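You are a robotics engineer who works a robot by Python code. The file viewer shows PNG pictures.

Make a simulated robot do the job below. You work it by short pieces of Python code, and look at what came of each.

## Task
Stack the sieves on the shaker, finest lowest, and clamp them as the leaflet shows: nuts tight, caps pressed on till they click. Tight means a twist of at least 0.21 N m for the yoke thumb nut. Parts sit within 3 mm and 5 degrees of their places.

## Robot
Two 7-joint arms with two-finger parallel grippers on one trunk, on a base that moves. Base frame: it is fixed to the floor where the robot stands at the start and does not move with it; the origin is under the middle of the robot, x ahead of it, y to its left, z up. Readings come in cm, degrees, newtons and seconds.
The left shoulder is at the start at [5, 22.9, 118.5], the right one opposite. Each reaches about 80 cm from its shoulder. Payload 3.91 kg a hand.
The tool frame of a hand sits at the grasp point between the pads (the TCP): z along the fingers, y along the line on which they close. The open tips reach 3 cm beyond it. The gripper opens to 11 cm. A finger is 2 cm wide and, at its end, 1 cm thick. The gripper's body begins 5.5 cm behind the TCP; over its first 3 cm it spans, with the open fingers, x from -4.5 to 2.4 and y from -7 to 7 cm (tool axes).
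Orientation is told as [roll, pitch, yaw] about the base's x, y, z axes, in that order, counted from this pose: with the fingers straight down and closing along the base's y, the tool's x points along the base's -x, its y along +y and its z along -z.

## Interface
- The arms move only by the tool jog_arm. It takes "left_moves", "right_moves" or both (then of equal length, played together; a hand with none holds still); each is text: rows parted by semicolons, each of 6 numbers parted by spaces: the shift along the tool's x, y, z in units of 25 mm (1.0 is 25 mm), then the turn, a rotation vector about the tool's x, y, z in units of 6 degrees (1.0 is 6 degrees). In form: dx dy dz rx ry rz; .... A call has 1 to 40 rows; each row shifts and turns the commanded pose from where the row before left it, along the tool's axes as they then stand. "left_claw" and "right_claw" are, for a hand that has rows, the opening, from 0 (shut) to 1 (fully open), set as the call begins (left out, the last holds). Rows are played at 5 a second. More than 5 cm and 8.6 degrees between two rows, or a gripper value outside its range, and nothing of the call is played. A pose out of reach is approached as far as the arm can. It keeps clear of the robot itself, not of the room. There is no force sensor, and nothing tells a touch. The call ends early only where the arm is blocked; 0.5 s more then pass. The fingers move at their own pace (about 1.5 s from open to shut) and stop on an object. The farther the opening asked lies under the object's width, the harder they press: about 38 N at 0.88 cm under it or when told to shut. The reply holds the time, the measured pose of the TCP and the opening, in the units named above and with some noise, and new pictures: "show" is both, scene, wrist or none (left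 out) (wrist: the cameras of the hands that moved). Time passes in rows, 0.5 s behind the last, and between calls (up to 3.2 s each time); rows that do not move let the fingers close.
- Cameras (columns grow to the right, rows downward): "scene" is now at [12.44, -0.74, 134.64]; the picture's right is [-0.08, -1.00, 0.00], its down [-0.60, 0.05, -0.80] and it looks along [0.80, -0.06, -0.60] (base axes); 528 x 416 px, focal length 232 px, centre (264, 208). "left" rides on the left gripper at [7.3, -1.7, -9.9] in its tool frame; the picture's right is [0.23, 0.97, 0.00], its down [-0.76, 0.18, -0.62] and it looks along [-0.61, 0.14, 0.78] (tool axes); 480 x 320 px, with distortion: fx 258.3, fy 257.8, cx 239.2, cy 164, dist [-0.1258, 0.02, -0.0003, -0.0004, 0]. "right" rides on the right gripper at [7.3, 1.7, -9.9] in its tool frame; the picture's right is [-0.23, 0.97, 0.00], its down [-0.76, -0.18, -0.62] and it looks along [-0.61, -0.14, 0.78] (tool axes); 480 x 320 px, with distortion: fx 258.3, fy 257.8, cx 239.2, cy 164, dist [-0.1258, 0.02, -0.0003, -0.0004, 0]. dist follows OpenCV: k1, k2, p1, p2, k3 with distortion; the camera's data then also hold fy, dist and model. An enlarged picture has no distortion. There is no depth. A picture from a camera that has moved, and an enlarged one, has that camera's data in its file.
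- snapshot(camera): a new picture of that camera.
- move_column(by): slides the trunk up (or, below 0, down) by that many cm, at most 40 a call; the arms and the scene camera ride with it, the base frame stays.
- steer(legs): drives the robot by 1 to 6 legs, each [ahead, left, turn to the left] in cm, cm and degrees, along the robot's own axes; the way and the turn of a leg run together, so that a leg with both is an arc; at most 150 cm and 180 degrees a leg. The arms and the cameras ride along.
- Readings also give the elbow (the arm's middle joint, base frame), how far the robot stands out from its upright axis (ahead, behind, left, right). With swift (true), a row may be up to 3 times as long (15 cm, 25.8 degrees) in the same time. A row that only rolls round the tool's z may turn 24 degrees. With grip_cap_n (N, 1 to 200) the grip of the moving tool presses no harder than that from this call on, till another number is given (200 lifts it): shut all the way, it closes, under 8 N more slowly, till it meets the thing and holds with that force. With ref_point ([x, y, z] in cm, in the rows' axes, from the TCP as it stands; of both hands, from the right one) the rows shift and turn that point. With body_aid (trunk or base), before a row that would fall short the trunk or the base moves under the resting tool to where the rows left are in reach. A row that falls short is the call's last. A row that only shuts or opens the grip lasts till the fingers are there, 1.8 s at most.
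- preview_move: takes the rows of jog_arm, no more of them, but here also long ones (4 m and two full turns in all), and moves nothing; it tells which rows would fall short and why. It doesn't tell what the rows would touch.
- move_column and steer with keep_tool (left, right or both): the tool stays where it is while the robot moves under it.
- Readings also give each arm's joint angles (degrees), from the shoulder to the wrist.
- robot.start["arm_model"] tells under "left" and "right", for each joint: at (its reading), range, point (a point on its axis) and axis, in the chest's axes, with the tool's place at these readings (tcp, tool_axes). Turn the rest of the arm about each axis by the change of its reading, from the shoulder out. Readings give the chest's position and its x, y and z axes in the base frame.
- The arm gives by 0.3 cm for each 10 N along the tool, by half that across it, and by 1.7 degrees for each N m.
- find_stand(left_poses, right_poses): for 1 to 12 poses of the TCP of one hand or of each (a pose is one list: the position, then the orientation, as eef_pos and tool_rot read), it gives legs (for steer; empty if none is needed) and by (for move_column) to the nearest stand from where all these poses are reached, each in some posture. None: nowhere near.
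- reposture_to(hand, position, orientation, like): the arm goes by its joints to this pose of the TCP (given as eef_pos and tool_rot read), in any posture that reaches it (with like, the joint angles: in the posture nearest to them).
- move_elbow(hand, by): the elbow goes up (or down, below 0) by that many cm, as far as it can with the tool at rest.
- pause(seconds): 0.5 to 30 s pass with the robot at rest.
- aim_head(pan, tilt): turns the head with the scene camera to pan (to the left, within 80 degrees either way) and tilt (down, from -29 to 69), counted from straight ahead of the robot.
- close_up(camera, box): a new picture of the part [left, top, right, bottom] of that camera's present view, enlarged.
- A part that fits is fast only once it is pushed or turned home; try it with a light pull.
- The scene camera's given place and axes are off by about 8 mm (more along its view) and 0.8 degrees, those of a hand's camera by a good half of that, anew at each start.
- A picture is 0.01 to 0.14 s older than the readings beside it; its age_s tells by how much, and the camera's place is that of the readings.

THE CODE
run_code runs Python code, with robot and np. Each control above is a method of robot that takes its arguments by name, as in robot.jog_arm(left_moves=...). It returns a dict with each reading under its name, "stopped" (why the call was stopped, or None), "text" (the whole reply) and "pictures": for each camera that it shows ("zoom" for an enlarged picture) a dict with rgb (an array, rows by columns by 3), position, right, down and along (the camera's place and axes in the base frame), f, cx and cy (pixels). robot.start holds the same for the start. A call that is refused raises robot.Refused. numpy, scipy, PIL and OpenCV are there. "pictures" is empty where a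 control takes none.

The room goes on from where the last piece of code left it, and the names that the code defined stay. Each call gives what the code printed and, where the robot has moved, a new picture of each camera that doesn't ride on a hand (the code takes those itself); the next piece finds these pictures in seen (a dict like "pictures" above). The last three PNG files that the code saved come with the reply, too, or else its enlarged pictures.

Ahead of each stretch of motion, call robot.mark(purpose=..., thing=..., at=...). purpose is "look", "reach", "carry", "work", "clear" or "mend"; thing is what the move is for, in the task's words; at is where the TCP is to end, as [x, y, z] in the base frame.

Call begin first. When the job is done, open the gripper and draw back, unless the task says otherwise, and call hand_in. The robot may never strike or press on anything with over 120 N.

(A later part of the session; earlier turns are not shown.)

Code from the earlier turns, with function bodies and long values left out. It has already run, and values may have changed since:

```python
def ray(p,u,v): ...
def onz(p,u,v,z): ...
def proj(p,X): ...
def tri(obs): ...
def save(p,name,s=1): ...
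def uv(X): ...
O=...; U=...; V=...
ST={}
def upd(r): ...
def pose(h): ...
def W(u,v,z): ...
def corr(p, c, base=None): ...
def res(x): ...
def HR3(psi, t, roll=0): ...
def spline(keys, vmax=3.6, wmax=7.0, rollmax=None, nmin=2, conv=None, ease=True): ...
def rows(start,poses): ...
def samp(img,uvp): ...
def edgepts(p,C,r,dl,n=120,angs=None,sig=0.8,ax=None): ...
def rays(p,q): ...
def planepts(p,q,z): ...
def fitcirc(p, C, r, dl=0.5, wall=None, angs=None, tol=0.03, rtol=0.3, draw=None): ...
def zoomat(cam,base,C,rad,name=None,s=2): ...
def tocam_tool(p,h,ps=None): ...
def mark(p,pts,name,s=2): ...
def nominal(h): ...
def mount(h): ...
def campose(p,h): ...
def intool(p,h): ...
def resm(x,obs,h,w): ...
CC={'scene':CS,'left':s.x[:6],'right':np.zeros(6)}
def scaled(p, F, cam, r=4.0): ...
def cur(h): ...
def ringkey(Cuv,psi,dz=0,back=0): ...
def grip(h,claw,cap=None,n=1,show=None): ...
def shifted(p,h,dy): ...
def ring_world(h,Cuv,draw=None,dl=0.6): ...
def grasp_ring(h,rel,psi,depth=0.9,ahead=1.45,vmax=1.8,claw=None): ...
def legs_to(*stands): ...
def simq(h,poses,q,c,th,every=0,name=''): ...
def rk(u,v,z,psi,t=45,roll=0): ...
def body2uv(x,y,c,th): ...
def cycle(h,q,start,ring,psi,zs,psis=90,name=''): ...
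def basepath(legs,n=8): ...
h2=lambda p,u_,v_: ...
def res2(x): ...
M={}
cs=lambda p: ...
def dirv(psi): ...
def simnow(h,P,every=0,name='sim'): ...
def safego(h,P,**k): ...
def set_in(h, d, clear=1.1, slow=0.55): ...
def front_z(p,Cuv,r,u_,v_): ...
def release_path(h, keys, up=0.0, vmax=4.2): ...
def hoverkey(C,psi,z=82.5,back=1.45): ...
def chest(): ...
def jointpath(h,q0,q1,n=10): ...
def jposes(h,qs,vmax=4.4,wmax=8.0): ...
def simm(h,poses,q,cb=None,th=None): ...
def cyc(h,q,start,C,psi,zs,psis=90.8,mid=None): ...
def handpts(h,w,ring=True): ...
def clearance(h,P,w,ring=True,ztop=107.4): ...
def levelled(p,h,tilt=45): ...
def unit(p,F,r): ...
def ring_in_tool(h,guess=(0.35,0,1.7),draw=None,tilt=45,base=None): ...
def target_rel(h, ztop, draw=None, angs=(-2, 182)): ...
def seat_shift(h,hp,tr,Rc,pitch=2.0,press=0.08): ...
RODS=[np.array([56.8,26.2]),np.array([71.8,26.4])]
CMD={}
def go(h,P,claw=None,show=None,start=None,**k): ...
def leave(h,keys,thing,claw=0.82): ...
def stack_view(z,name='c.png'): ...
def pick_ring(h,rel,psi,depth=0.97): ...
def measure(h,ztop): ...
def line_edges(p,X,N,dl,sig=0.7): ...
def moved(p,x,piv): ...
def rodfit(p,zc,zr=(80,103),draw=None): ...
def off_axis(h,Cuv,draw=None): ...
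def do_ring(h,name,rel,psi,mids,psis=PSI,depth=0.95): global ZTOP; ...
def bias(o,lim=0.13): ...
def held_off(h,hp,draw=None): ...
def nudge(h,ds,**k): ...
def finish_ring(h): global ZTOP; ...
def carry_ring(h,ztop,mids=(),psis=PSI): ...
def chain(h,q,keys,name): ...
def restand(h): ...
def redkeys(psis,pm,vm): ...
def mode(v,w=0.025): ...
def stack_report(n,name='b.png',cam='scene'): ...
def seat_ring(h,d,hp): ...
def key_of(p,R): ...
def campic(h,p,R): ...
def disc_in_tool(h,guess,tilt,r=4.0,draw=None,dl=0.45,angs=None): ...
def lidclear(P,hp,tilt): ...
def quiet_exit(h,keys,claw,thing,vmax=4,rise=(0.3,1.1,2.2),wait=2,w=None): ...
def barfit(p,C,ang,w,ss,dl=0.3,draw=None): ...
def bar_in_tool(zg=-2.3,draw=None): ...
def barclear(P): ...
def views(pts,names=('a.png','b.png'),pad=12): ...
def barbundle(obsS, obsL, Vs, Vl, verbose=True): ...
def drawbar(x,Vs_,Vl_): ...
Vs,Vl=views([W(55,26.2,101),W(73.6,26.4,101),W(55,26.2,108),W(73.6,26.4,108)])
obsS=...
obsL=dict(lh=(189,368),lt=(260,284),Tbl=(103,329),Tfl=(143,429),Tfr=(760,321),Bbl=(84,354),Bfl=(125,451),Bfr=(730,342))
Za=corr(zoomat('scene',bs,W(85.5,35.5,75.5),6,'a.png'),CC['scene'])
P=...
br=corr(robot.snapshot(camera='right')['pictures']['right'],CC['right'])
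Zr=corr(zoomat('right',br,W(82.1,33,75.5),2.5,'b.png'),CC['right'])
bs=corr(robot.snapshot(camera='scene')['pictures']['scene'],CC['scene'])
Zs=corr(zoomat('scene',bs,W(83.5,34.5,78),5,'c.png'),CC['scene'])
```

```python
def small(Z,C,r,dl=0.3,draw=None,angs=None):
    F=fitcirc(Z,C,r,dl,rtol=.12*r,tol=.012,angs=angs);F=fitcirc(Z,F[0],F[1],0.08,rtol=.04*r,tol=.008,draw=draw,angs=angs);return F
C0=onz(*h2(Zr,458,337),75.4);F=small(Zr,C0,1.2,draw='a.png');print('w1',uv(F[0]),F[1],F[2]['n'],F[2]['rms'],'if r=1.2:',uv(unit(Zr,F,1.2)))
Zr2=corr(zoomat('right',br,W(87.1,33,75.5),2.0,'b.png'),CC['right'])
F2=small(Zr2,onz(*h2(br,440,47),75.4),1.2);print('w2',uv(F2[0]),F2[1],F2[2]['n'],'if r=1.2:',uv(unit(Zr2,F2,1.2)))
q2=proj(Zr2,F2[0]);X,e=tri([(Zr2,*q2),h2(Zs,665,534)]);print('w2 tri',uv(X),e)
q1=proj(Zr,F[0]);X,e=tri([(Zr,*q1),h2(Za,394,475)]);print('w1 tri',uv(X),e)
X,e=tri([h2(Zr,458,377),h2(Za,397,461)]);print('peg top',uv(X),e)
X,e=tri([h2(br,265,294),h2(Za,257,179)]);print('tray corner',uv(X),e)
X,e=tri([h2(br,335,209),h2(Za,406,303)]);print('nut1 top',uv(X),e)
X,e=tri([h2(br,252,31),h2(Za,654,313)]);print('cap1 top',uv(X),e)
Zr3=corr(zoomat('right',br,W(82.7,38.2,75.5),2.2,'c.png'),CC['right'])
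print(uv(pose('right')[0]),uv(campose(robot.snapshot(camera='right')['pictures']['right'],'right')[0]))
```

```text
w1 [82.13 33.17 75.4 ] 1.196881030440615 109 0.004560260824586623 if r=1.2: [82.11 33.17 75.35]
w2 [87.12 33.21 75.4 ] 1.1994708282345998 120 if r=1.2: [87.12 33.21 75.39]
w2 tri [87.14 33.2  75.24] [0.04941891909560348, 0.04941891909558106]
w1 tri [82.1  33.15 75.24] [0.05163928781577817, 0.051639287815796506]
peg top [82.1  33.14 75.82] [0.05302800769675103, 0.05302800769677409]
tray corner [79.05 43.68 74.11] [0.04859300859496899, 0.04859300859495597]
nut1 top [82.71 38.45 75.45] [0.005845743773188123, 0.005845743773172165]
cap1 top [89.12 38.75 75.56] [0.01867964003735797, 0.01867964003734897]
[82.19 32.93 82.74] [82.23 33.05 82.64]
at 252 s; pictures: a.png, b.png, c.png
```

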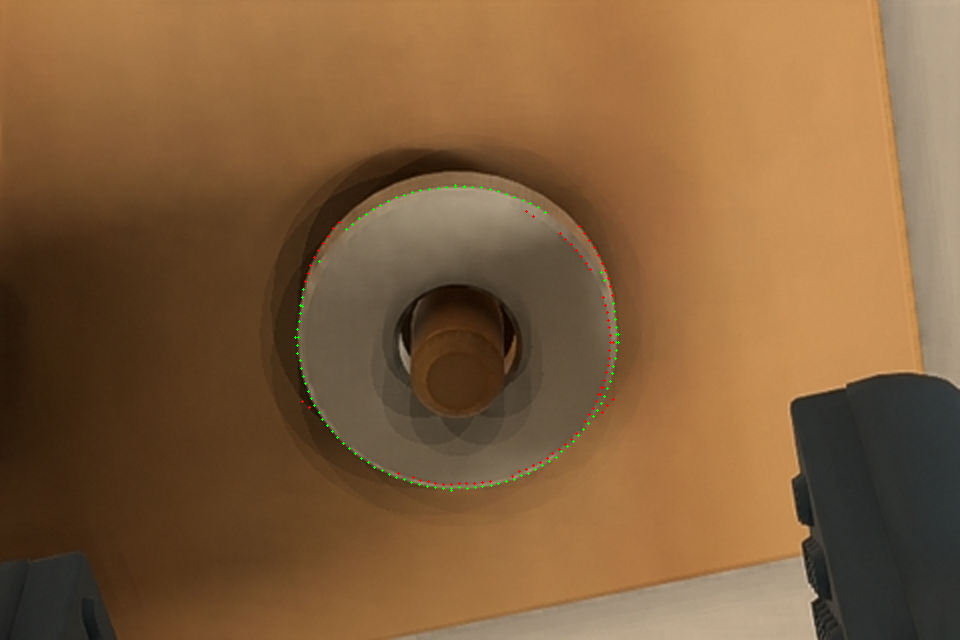

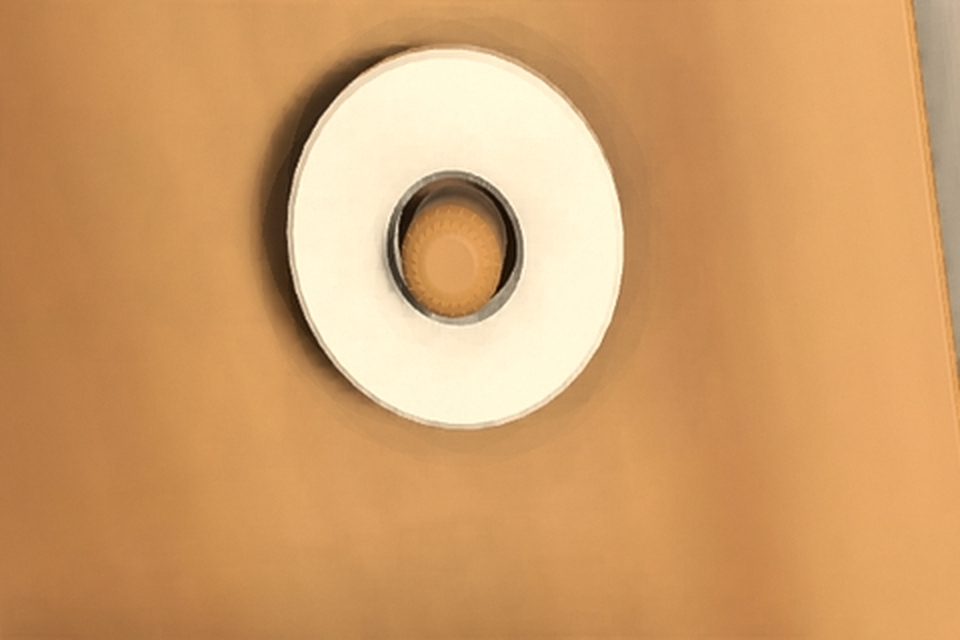

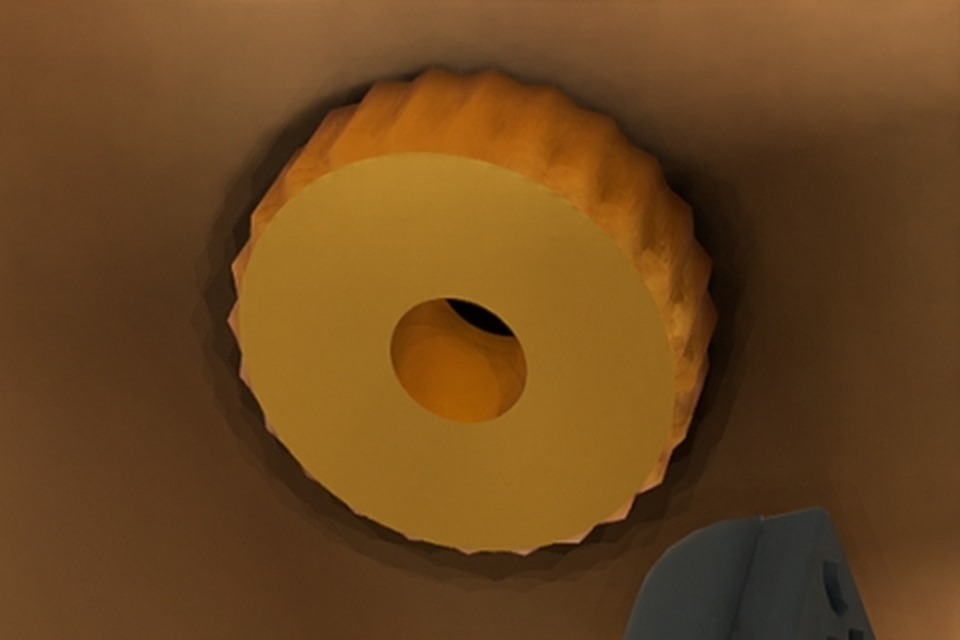

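```python
def onv(p,a,b,v):
    o,d=ray(p,a,b);return o+d*(v-(o-O)@V)/(d@V)
for vv in (29.9,30.1,30.3): print('tip',vv,uv(onv(*h2(Zs,489,524),vv)))
print('w2 top',uv(onv(*h2(Zs,665,534),33.2)))
print('tray front edge', uv(onz(*h2(Zs,337,655),74.2)),uv(onz(*h2(Zs,337,655),74.5)))
# washer thickness and nut height from the hand camera
top=onz(*h2(Zr,458,187),75.3);o,d=ray(*h2(Zr,458,171));t=np.linalg.lstsq(d[:2,None],(top-o)[:2],rcond=None)[0][0];print('thick',75.3-(o+d*t)[2])
Fn=small(Zr3,onz(*h2(Zr3,458,360),75.5),0.43);print('nut hole',uv(Fn[0]),Fn[1],Fn[2]['n'])
Fn2=small(Zr3,Fn[0],1.4);print('nut top',uv(Fn2[0]),Fn2[1],Fn2[2]['n'])
Fh=small(Zr,F[0],0.46);print('washer hole',uv(Fh[0]),Fh[1],Fh[2]['n'])
L0=levelled(robot.snapshot(camera='right')['pictures']['right'],'right',0)
for px in [(549,205),(400,238)]:
    for x in (1.0,):
        o,d=ray(*h2(L0,*px));X=o+d*(x-o@U)/(d@U);print('tip corner in tool',X@U,X@V,X[2])
```

```text
tip 29.9 [82.12 29.9  79.32]
tip 30.1 [82.17 30.1  79.05]
tip 30.3 [82.22 30.3  78.79]
w2 top [87.19 33.2  75.2 ]
tray front edge [79.18 29.5  74.2 ] [79.15 29.3  74.5 ]
thick 0.3198069388960363
nut hole [82.66 38.45 75.5 ] 0.44037189624152356 131
nut top [82.65 38.45 75.5 ] 1.4151806964451665 101
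washer hole [82.11 33.17 75.4 ] 0.4906831188355608 95
tip corner in tool 1.0000000000000007 -2.1995642049615767 -2.853473951619943
tip corner in tool 0.9999999999999998 2.08626198856545 -2.7457741622635723
at 252 s; pictures: none, as the robot has not moved
```

```python
M['w2']=(87.12,33.21,75.37);M['nut1']=(82.66,38.45,75.55);M['cap1']=(89.12,38.75,75.6)
def intool_circ(guess,r,draw=None,h='right',rad=None,angs=None,dl=.35):
    base=robot.snapshot(camera=h)['pictures'][h];C=U*guess[0]+V*guess[1]+[0,0,guess[2]]
    Z=levelled(zoomat(h,levelled(base,h,0),C,rad or r*1.6),h,0);F=small(Z,C,r,dl,draw=draw,angs=angs);C=unit(Z,F,r)
    o=np.array([C@U,C@V,C[2]]);print('in tool: ahead/left/up',o,'n',F[2]['n'],'rms %.3f'%F[2]['rms']);return o,Z
nudge('right',[(-.05,.06,-.8),(-.1,.14,-2.2),(-.12,.16,-3.5),(-.12,.16,-4.4),(-.12,.16,-4.9)],claw=0.33)
o,Z=intool_circ((0,0,-2.4),1.2,'a.png',rad=2.8)
bs=corr(robot.snapshot(camera='scene')['pictures']['scene'],CC['scene'])
Zs=corr(zoomat('scene',bs,W(83.5,34.5,76),5,'c.png'),CC['scene'])
```

```text
err [ 0.17 -0.01  0.11] 0.2 deg
right uvz [82.15 33.15 78.21] psi 64.2 tilt 0.2 w 3.63 q [72.0, 29.9, -99.2, 69.0, 81.0, -67.5, -36.8] elb [103.  15. 109.]
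base [ 73.66 -22.97 117.67] th 101.9 t 253.4
in tool: ahead/left/up [-0.02 -0.08 -2.65] n 96 rms 0.004
at 253 s; pictures: scene, a.png, c.png
```

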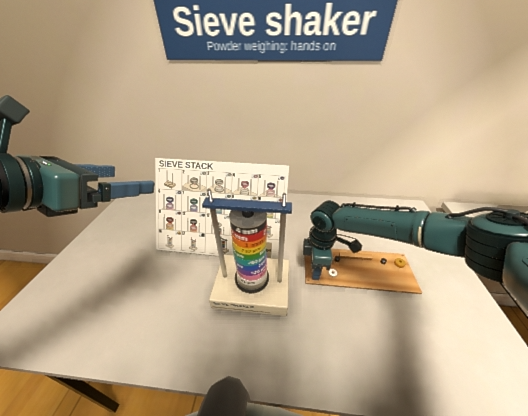

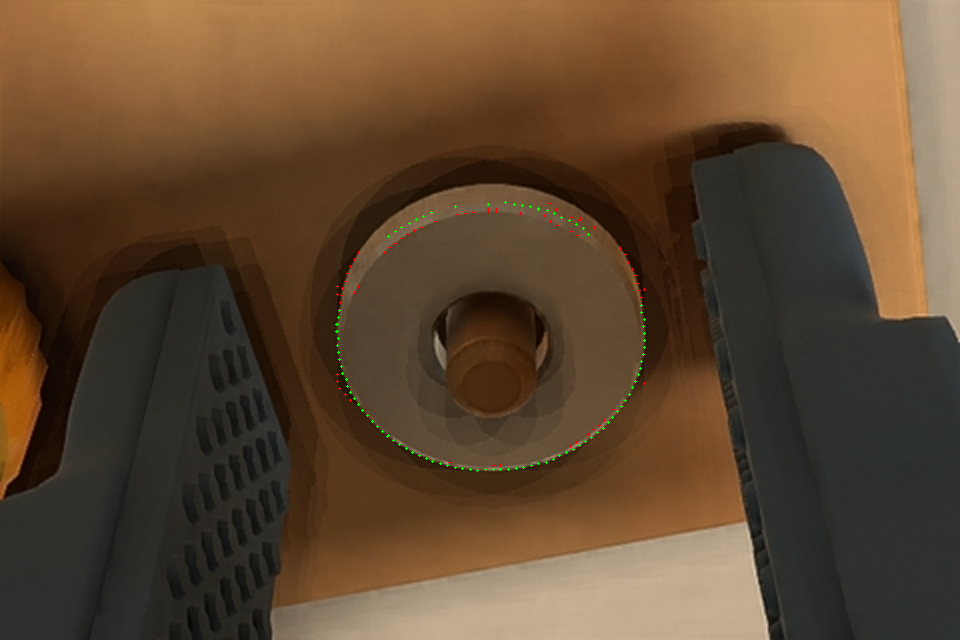

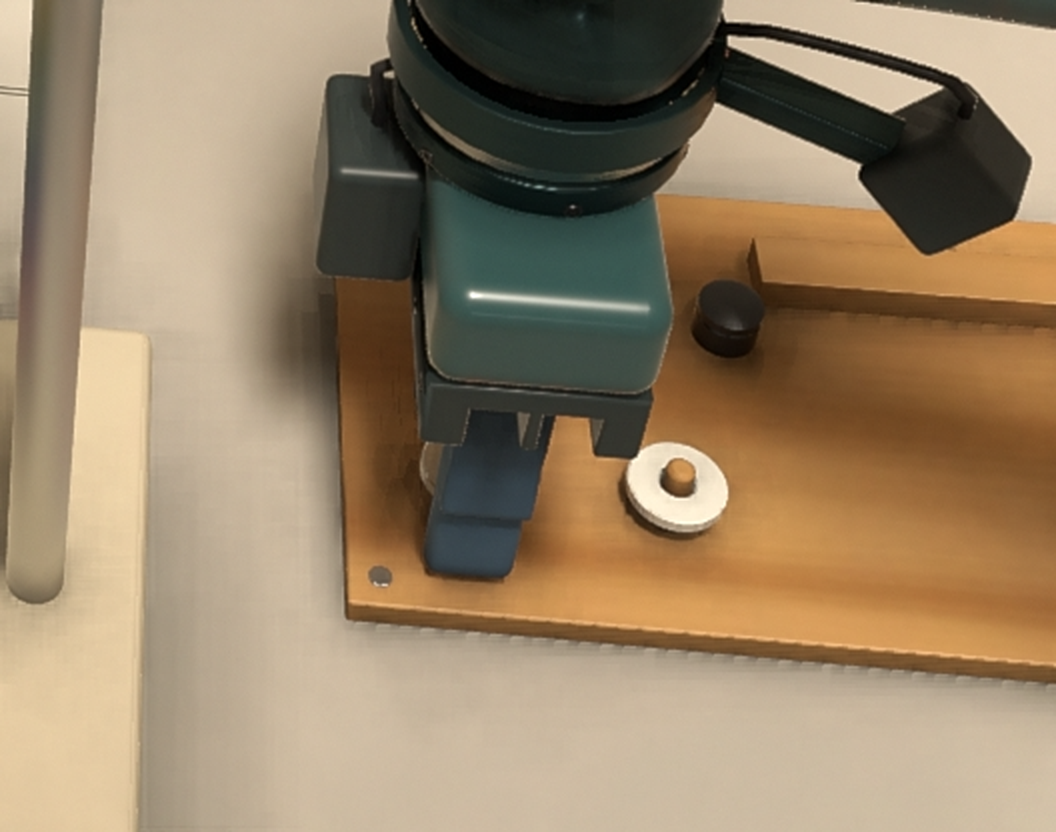

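```python
nudge('right',[(0,0,-.18),(0,0,-.3)])
o,Z=intool_circ((0,0,-2.35),1.2,'a.png',rad=2.8)
grip('right',0.12)
o,Z=intool_circ((0,0,-2.35),1.2,'b.png',rad=2.8)
```

```text
err [ 0.13 -0.01  0.05] 0.4 deg
right uvz [82.11 33.15 77.85] psi 72.2 tilt 0.3 w 3.63 q [71.7, 29.7, -99.3, 68.6, 80.9, -67.3, -36.9] elb [103.  15. 109.]
base [ 73.67 -22.98 117.67] th 101.9 t 254.1
in tool: ahead/left/up [-0.03 -0.06 -2.36] n 99 rms 0.005
width 2.3 t 254.9
in tool: ahead/left/up [ 0.09  0.04 -2.34] n 111 rms 0.006
at 255 s; pictures: scene, a.png, b.png
```

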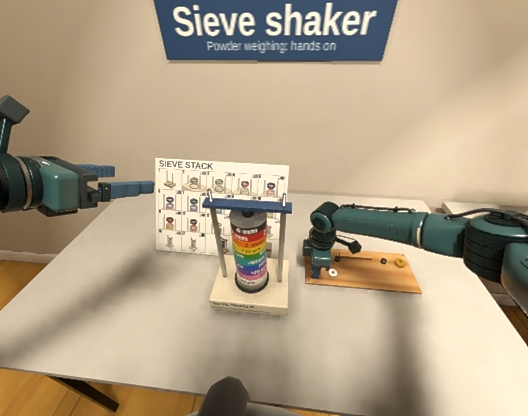

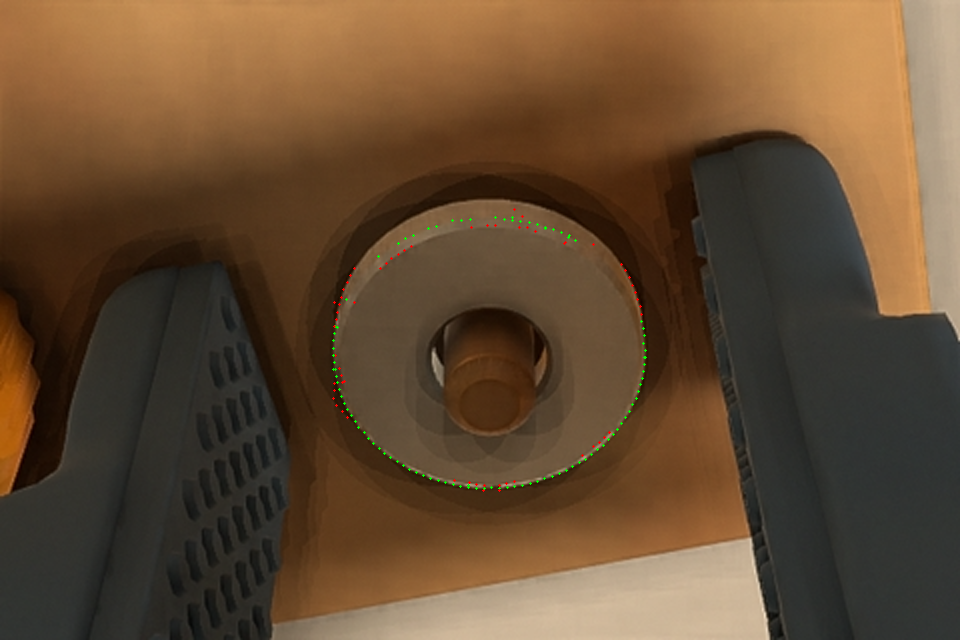

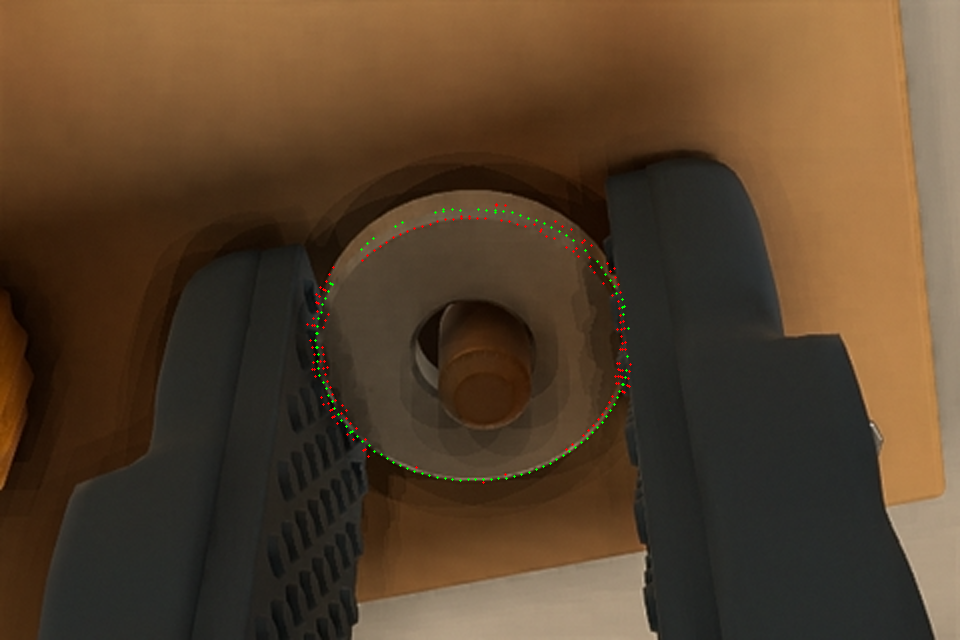

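```python
robot.mark(purpose='carry',thing='washer',at=list(W(56.7,26.35,107.6)))
p,R=CMD['right'];k=key_of(p,R);print(k)
P=[(p+V*-.06+[0,0,z],R) for z in(.15,.6,1.5)]
P+=spline([rk(k[0],k[1]-.06,k[2]+1.5,0.8,0),rk(82,33,92,0.8,0),rk(81.3,32.5,106,0.8,0),rk(73,29,113.5,0.8,0),rk(60,26.7,113.3,0.8,0),rk(56.7,26.35,111.8,0.8,0)],vmax=4)
print(len(P),clearance('right',P,2.4,ring=False))
safego('right',P,start=CMD['right'])
o,Z=intool_circ((0,0,-2.35),1.2,'c.png',rad=3.2)
def rodviews(i,z0=103.5,z1=111,w=2.5):
    c=RODS[i];return views([W(c[0]+a,c[1]+b,z) for a in(-w,w) for b in(-w,w) for z in(z0,z1)],pad=2)
Vs,Vl=rodviews(0)
```

```text
[np.float64(81.98), np.float64(33.160000000000004), np.float64(77.79999999999998), np.float64(0.8000000000000007), np.float64(0.0), np.float64(7.583963811154068e-16)]
19 (np.float64(1.4), 18, array([1. , 1.2, 3. ]))
sim n 19 q [ 104.   -6.  -87.   51.  100. -100.  -21.] margin 12 err 0.02 step 8 elb [ 84.  14. 125.] lowest 109
err [ 0.18 -0.1   0.02] 0.4 deg
right uvz [ 56.88  26.25 111.82] psi 57.0 tilt 0.4 w 2.3 q [104.4, -5.9, -87.4, 51.7, 100.4, -99.7, -20.2] elb [ 84.  14. 126.]
base [ 73.61 -23.03 117.76] th 101.9 t 259.1
in tool: ahead/left/up [ 0.05  0.05 -2.41] n 99 rms 0.006
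at 259 s; pictures: scene, c.png, a.png, b.png
```

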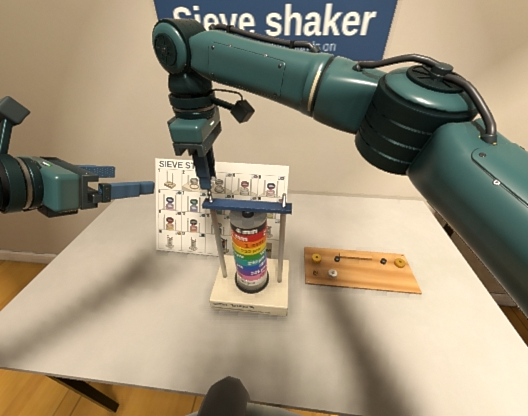

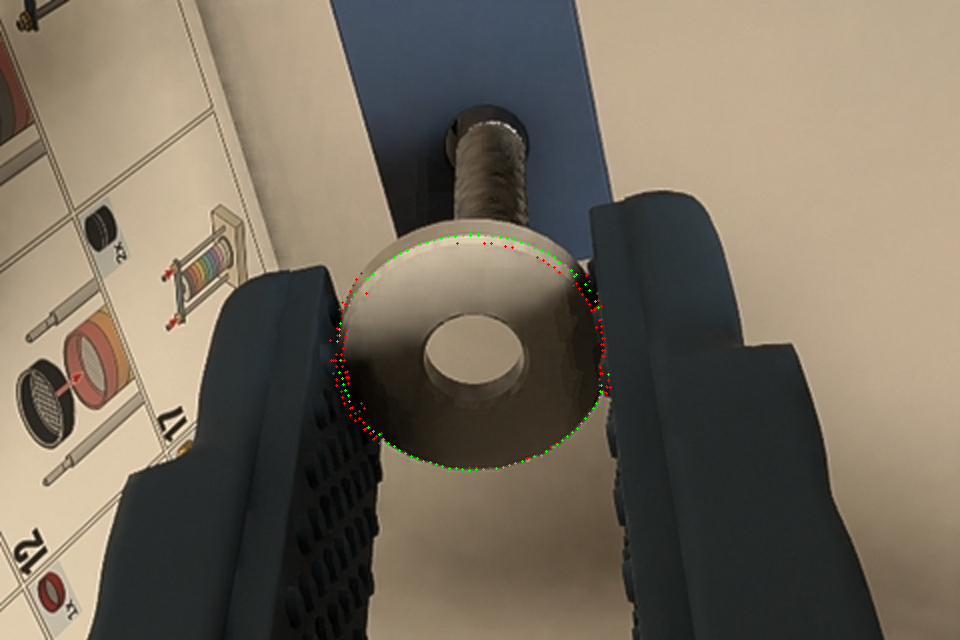

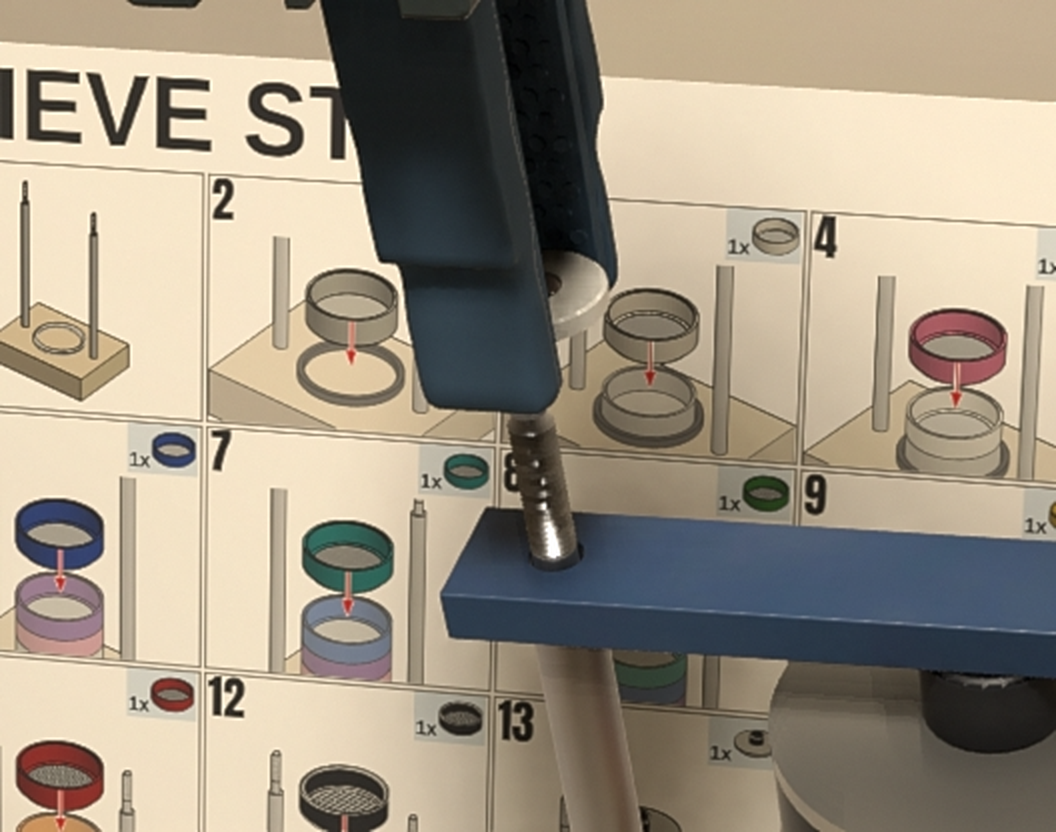

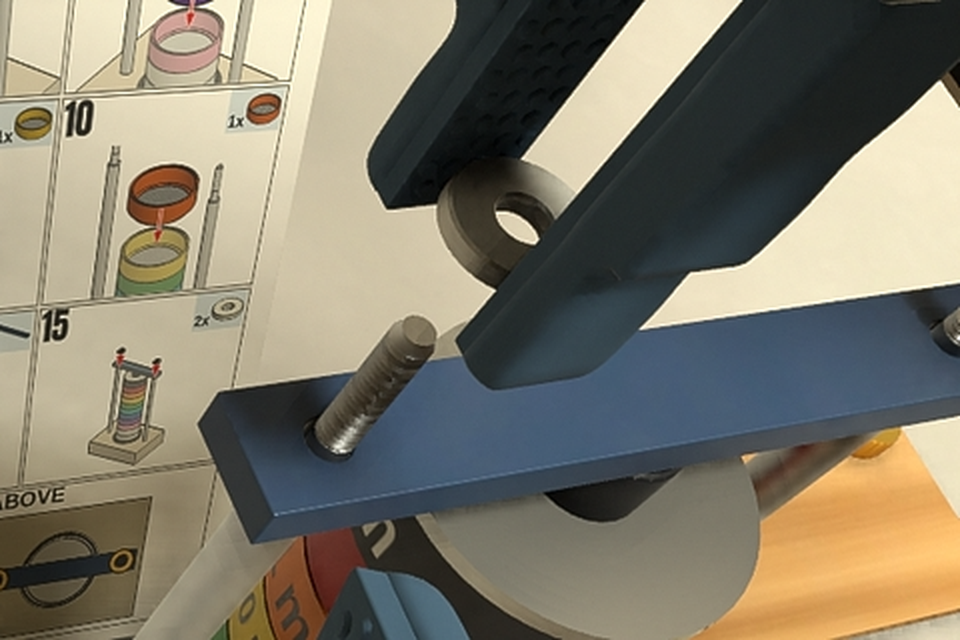

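```python
def azim(p,px):
    o,d=ray(*h2(p,*px));return np.arctan2(d@V,d@U)
def latfit(i,items):
    # items: (picture, camera ground offset to the rod or None, [rod px...], part px, lateral offset of that px on the part (cm, + = picture's left))
    A=[];b=[]
    for p,dist,refs,px,off in items:
        D=dist or np.linalg.norm(uv(p['position'])[:2]-RODS[i]);a0=np.angle(np.mean([np.exp(1j*azim(p,r_)) for r_ in refs]));a1=azim(p,px)
        d=np.sin(a1-a0)*D-off;A.append([-np.sin(a0),np.cos(a0)]);b.append(d);print('az %.0f lateral %.3f'%(np.degrees(a0),d),'spread',np.round([np.sin(azim(p,r_)-a0)*D for r_ in refs],3))
    x=np.linalg.lstsq(np.array(A),np.array(b),rcond=None)[0];print('part - rod',x,'res',np.array(A)@x-b);return x
x=latfit(0,[(Z,7.5,[(491.5,205),(490,150)],(476,357),0),(Vs,None,[(531,422),(553,552)],(609,290),-1.2),(Vl,None,[(419,331),(336,438)],(526,218),0)])
print('washer top z',uv(tri([h2(Vl,526,218),h2(Vs,533,286)])[0]),'tip',uv(tri([h2(Vl,419,331),h2(Vs,530,412)])[0]))
```

```text
az 168 lateral -0.153 spread [ 0. -0.]
az 113 lateral -0.414 spread [-0.02  0.02]
az 35 lateral -0.158 spread [ 0.02 -0.02]
part - rod [0.41 0.08] res [-0.01  0.01 -0.01]
washer top z [ 56.99  26.26 109.95] tip [ 56.6   26.19 107.55]
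at 259 s; pictures: none, as the robot has not moved
```

```python
nudge('right',[(-.25,-.05,-.6),(-.41,-.08,-1.3),(-.41,-.08,-1.75)])
o,Z=intool_circ((0,0,-2.35),1.2,'c.png',rad=3.2)
Vs,Vl=rodviews(0)
```

```text
err [ 0.17 -0.08 -0.04] 0.4 deg
right uvz [ 56.46  26.19 110.01] psi 72.2 tilt 0.3 w 2.3 q [102.5, -6.0, -87.9, 52.6, 99.2, -98.1, -19.5] elb [ 84.  15. 124.]
base [ 73.61 -23.02 117.76] th 101.9 t 260.0
in tool: ahead/left/up [ 0.05  0.05 -2.41] n 105 rms 0.007
at 260 s; pictures: scene, c.png, a.png, b.png
```

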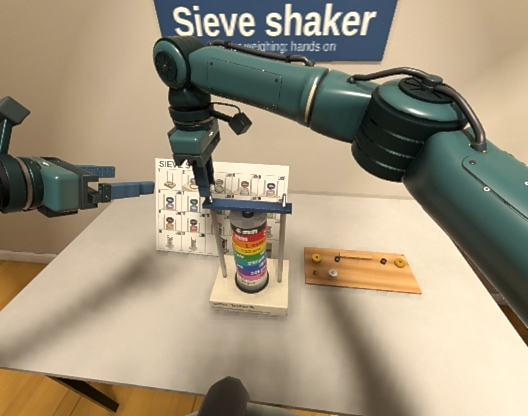

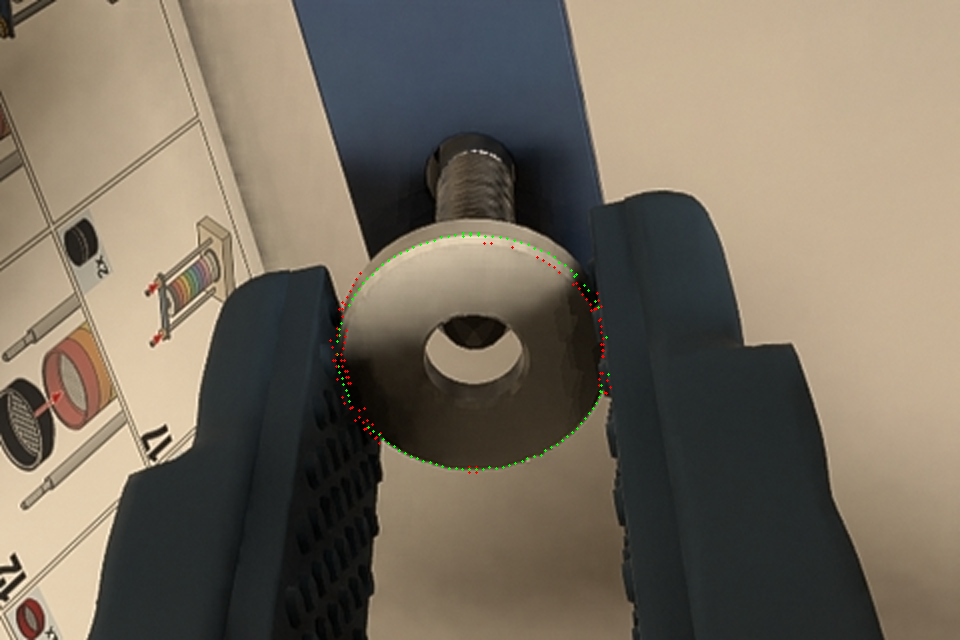

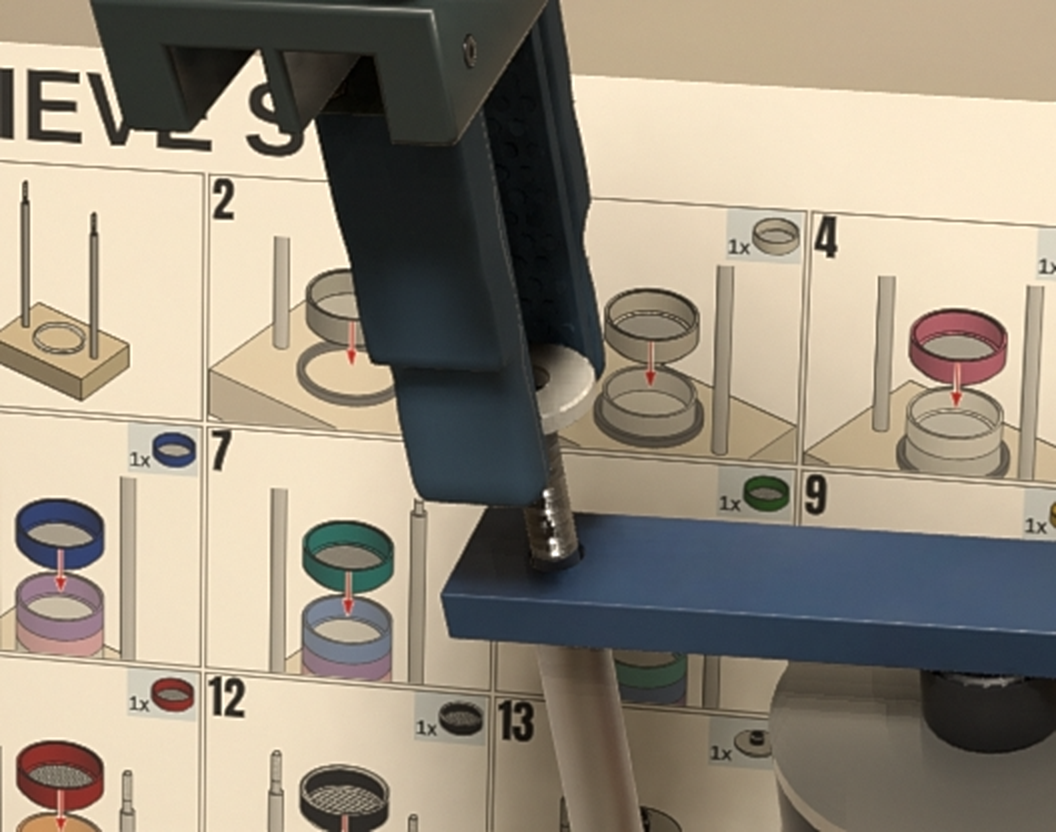

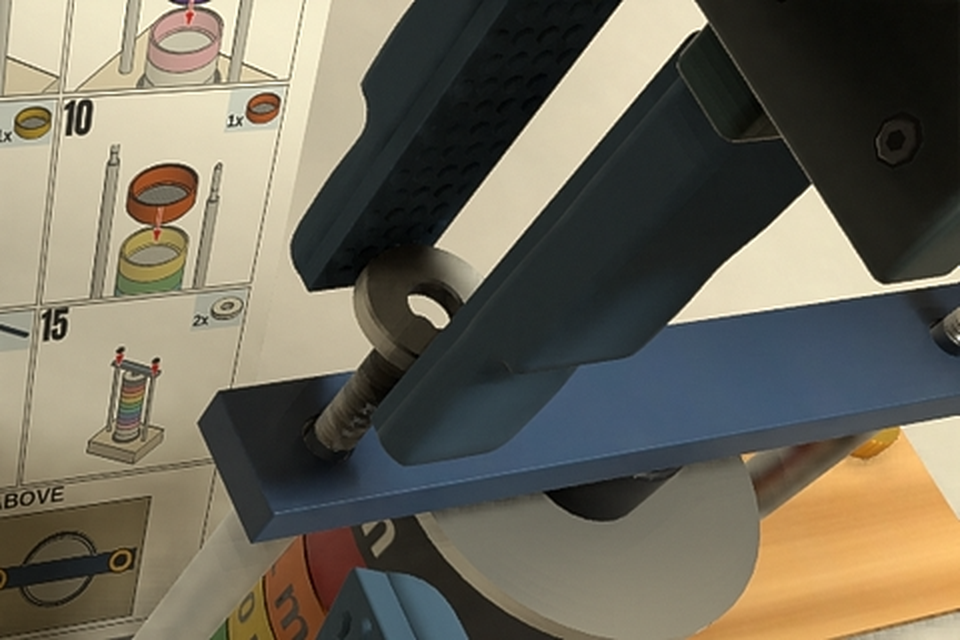

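```python
x=latfit(0,[(Z,7.5,[(476,210),(475,180)],(476,357),0),(Vs,None,[(531,422),(553,552)],(594,381),-1.2),(Vl,None,[(419,331),(336,438)],(437,305),0)])
assert abs(x).max()<.1
a,b=-x
nudge('right',[(a,b,-.25),(a,b,-.55),(a,b,-.9),(a,b,-1.5),(a,b,-2.1),(a,b,-2.5),(a,b,-2.75)])
o,Z=intool_circ((0,0,-2.35),1.2,'c.png',rad=3.2)
Vs,Vl=rodviews(0)
print(uv(CMD['right'][0]))
```

```text
az 167 lateral 0.008 spread [ 0.01 -0.01]
az 113 lateral 0.058 spread [-0.02  0.02]
az 35 lateral 0.055 spread [ 0.02 -0.02]
part - rod [-0.07  0.01] res [-0.  0. -0.]
err [0.2  0.   0.36] 0.4 deg
right uvz [ 56.56  26.26 107.66] psi 90.7 tilt 0.4 w 2.3 q [100.6, -4.9, -90.1, 55.3, 99.0, -95.0, -18.4] elb [ 84.  15. 124.]
base [ 73.78 -23.02 117.98] th 101.9 t 261.6
in tool: ahead/left/up [ 0.09  0.04 -2.32] n 94 rms 0.007
[ 56.36  26.26 107.3 ]
at 262 s; pictures: scene, c.png, a.png, b.png
```

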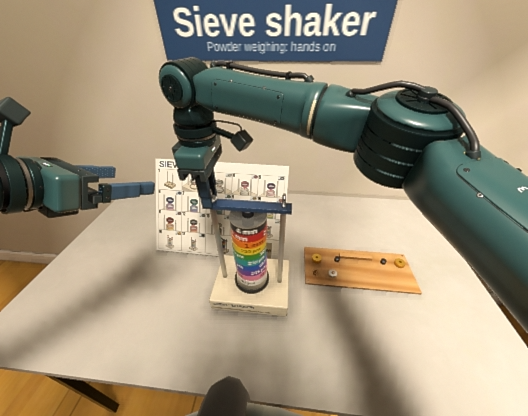

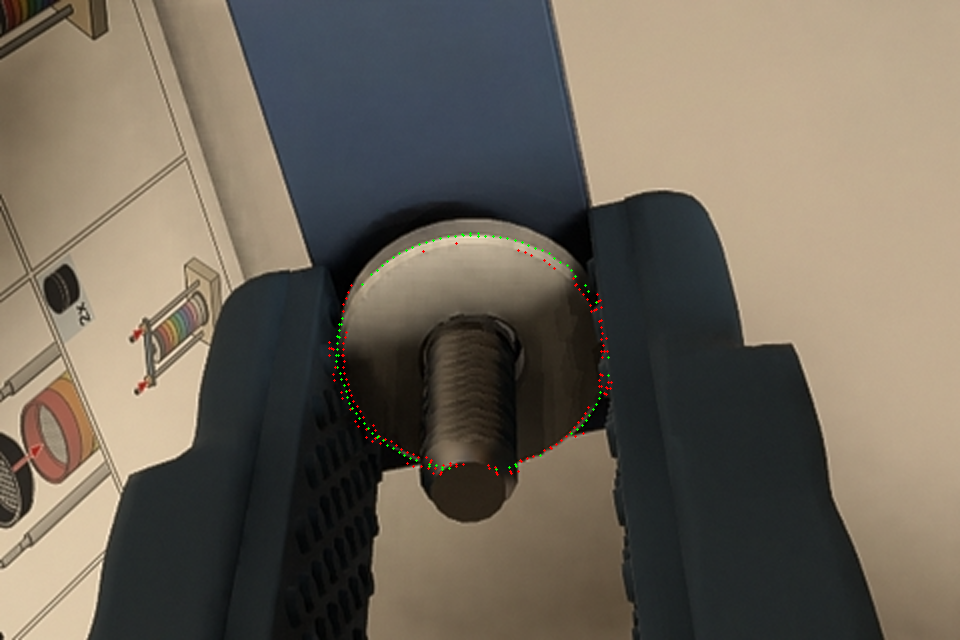

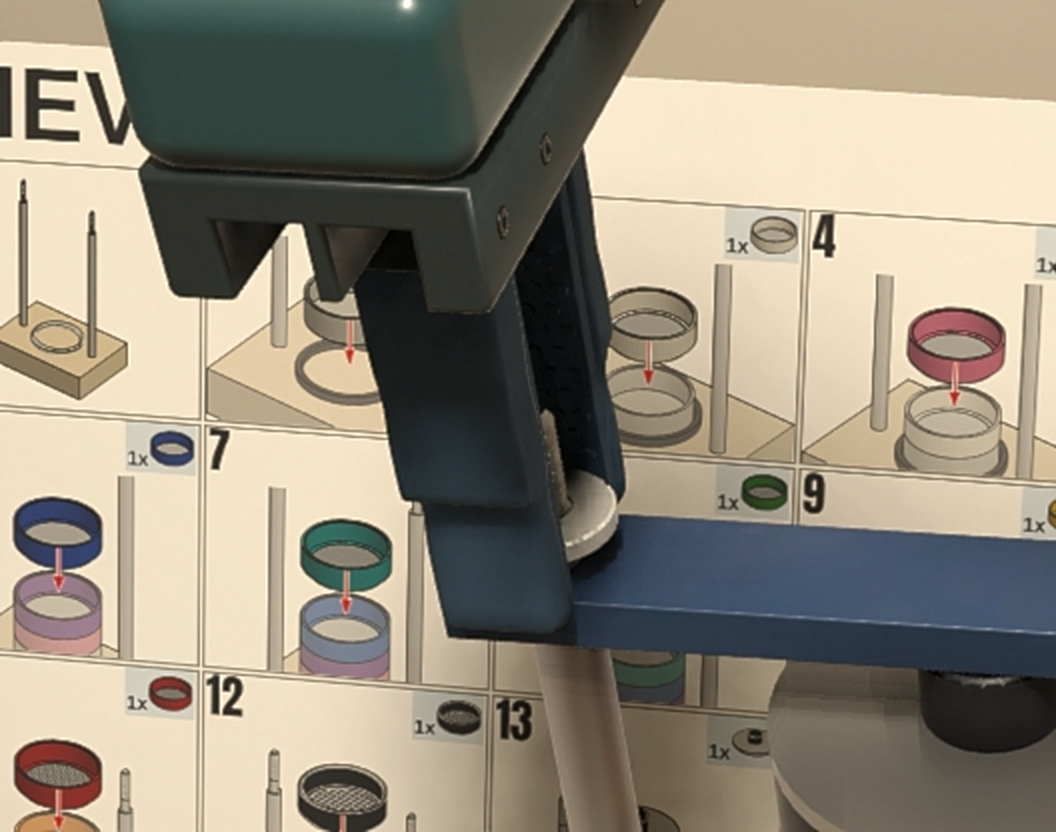

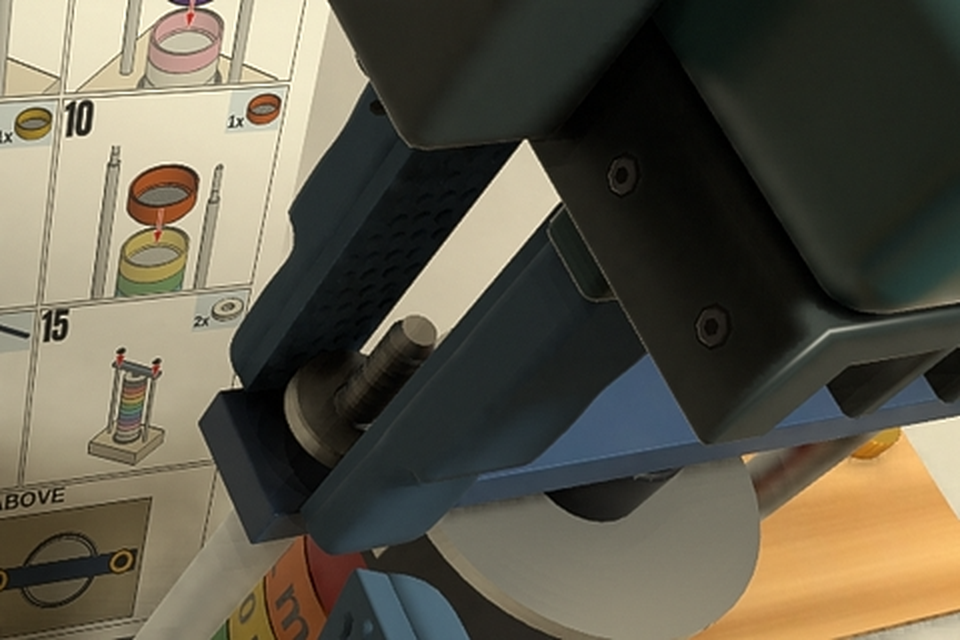

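```python
p,R=CMD['right'];k=key_of(p,R)
robot.mark(purpose='clear',thing='washer',at=list(p+[0,0,4.2]))
P=[(p+[0,0,z],R) for z in(.15,.15,.4,1.3,2.8,4.2)]
safego('right',P,claw=0.33,start=CMD['right'])
robot.mark(purpose='reach',thing='washer',at=list(W(86.95,33.1,77.8)))
P=spline([rk(k[0],k[1],k[2]+4.2,0.8,0),rk(61,26.9,113.2,0.8,0),rk(73,29,113.2,0.8,0),rk(84,32.3,104,0.8,0),rk(86.9,33.1,88,0.8,0),rk(86.95,33.1,80.2,0.8,0)],vmax=4)
P+=[rk_ for rk_ in [(W(86.95,33.1,z),HR3(0.8,0)) for z in(79.2,78.5,78.15)]]
print(len(P),clearance('right',P,3.7,ring=False));print(np.round([uv(p_) for p_,_ in P[-7:]],1))
safego('right',P,start=CMD['right'])
o,Z=intool_circ((0,0,-2.6),1.2,'c.png',rad=3.2)
Vs,Vl=rodviews(0)
```

```text
sim n 6 q [104.  -7. -88.  50. 101. -99. -21.] margin 16 err 0.01 step 1 elb [ 83.  14. 125.] lowest 123
err [ 0.24 -0.11  0.22] 0.4 deg
right uvz [ 56.6   26.14 111.72] psi 124.5 tilt 0.4 w 3.69 q [104.0, -6.3, -87.3, 51.5, 100.0, -99.3, -20.1] elb [ 84.  15. 126.]
base [ 73.78 -23.   117.97] th 101.9 t 263.2
20 (np.float64(1.8), 0, array([-1. ,  1.8,  3. ]))
[[86.9 33.1 87.9]
 [86.9 33.1 84.1]
 [86.9 33.1 81.3]
 [87.  33.1 80.2]
 [86.9 33.1 79.2]
 [86.9 33.1 78.5]
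 [86.9 33.1 78.2]]
sim n 20 q [ 71.  37. -99.  72.  81. -67. -41.] margin 13 err 0.02 step 7 elb [107.  14. 109.] lowest 109
err [ 0.07  0.07 -0.02] 0.3 deg
right uvz [87.02 33.17 78.13] psi 135.8 tilt 0.3 w 3.69 q [72.2, 37.1, -99.6, 72.9, 81.5, -66.4, -40.3] elb [107.  14. 109.]
base [ 73.68 -23.06 117.61] th 101.9 t 267.5
in tool: ahead/left/up [ 0.06  0.03 -2.67] n 96 rms 0.006
at 268 s; pictures: scene, c.png, a.png, b.png
```

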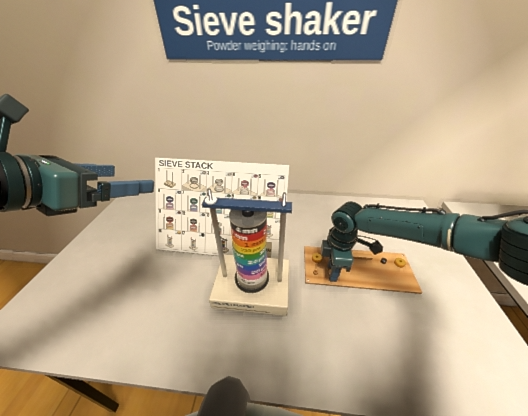

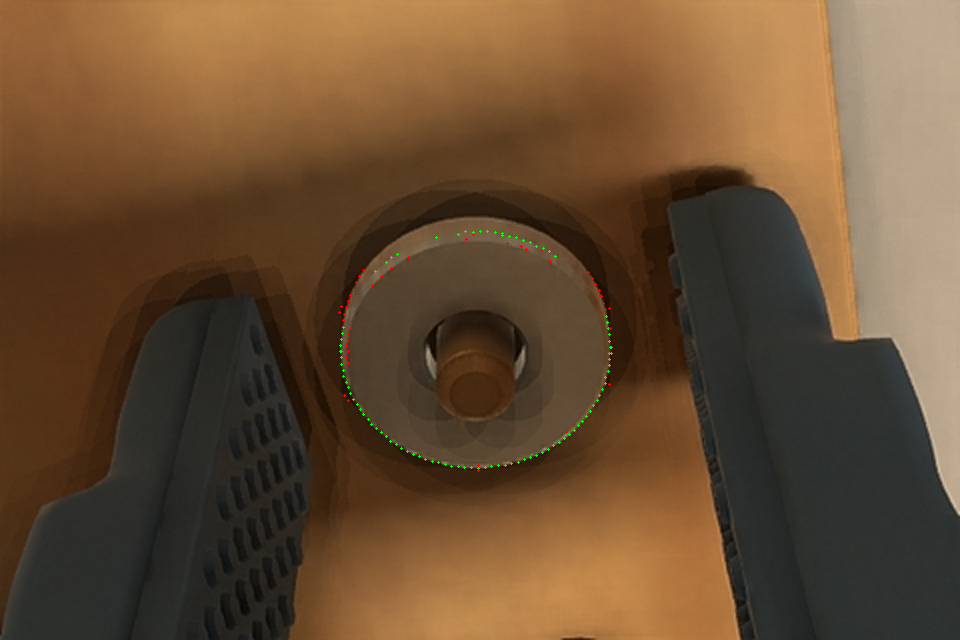

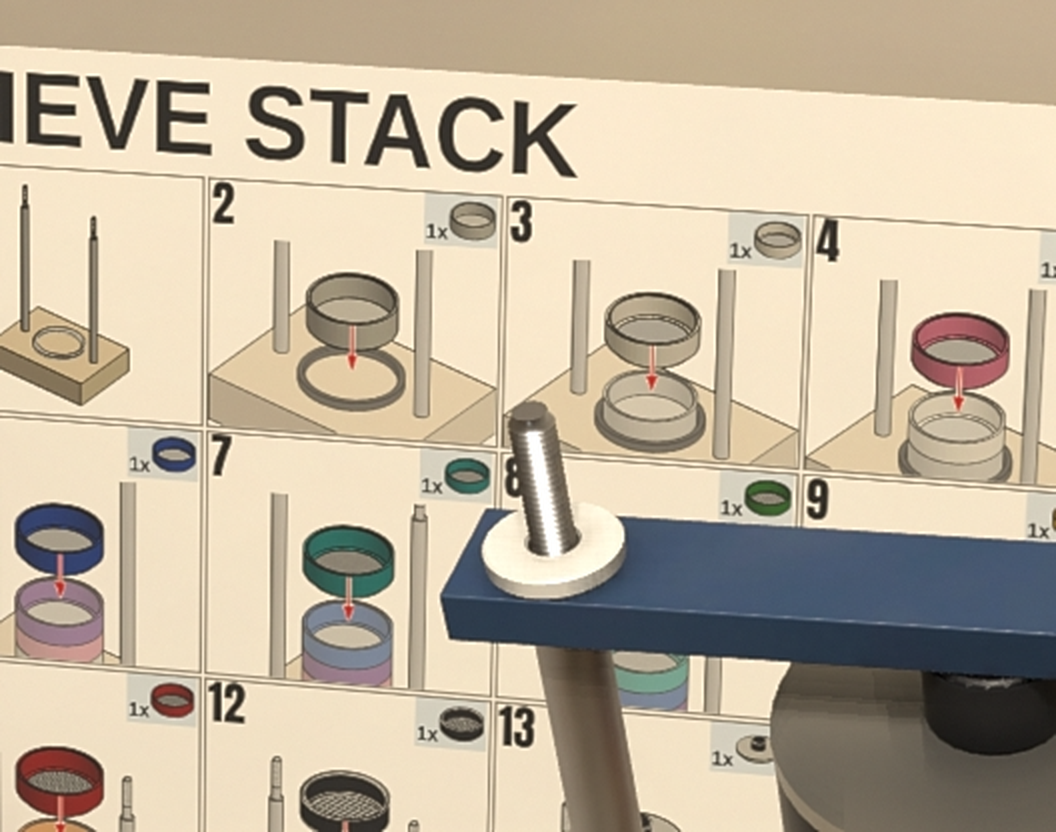

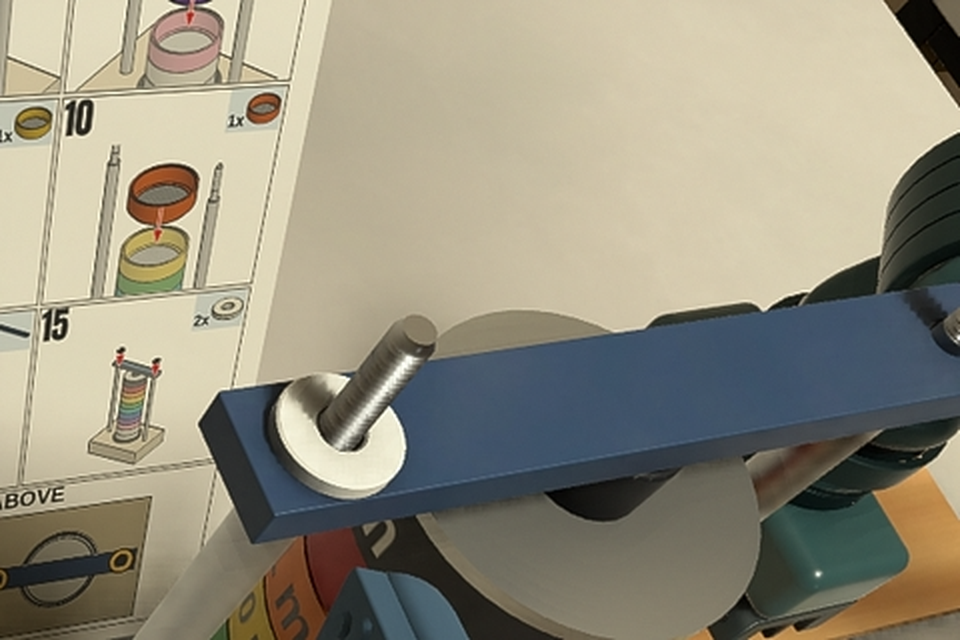

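```python
AX=[np.array([56.36,26.22]),np.array([71.38,26.44])]
nudge('right',[(0.02,0,-.18),(0.03,0,-.3)])
grip('right',0.12)
o,Z=intool_circ((0,0,-2.35),1.2,None,rad=3.2)
assert 2.1<ST['right_width']<2.5
robot.mark(purpose='carry',thing='washer',at=list(W(*AX[1],107.6)))
p,R=CMD['right'];k=key_of(p,R)
P=[(p+[0,0,z],R) for z in(.15,.6,1.5)]
P+=spline([rk(k[0],k[1],k[2]+1.5,0.8,0),rk(86.5,33,92,0.8,0),rk(83.5,31.8,106,0.8,0),rk(76,28.3,112.8,0.8,0),rk(72,26.7,112.4,0.8,0),rk(*AX[1],110.8,0.8,0)],vmax=4)
print(len(P),clearance('right',P,2.4,ring=False))
safego('right',P,start=CMD['right'])
o,Z=intool_circ((0,0,-2.35),1.2,'c.png',rad=3.2)
Vs,Vl=rodviews(1)
```

```text
err [-0.03  0.07  0.12] 0.3 deg
right uvz [86.95 33.17 77.97] psi 135.8 tilt 0.3 w 3.69 q [71.9, 36.9, -99.6, 72.5, 81.4, -66.2, -40.4] elb [107.  14. 110.]
base [ 73.68 -23.06 117.61] th 101.9 t 268.1
width 2.26 t 268.9
in tool: ahead/left/up [ 0.04  0.05 -2.41] n 104 rms 0.006
17 (np.float64(0.8), 16, array([1. , 1.2, 3. ]))
sim n 17 q [103.  23. -87.  84. 102. -99. -17.] margin 13 err 0.02 step 5 elb [ 99.  16. 125.] lowest 109
err [ 0.1  -0.    0.15] 0.3 deg
right uvz [ 71.48  26.44 110.95] psi 135.8 tilt 0.3 w 2.26 q [103.5, 23.1, -87.5, 84.7, 101.5, -98.7, -16.3] elb [ 99.  16. 125.]
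base [ 73.63 -22.96 118.03] th 101.9 t 272.8
in tool: ahead/left/up [-0.32  0.13 -2.99] n 115 rms 0.006
at 273 s; pictures: scene, c.png, a.png, b.png
```

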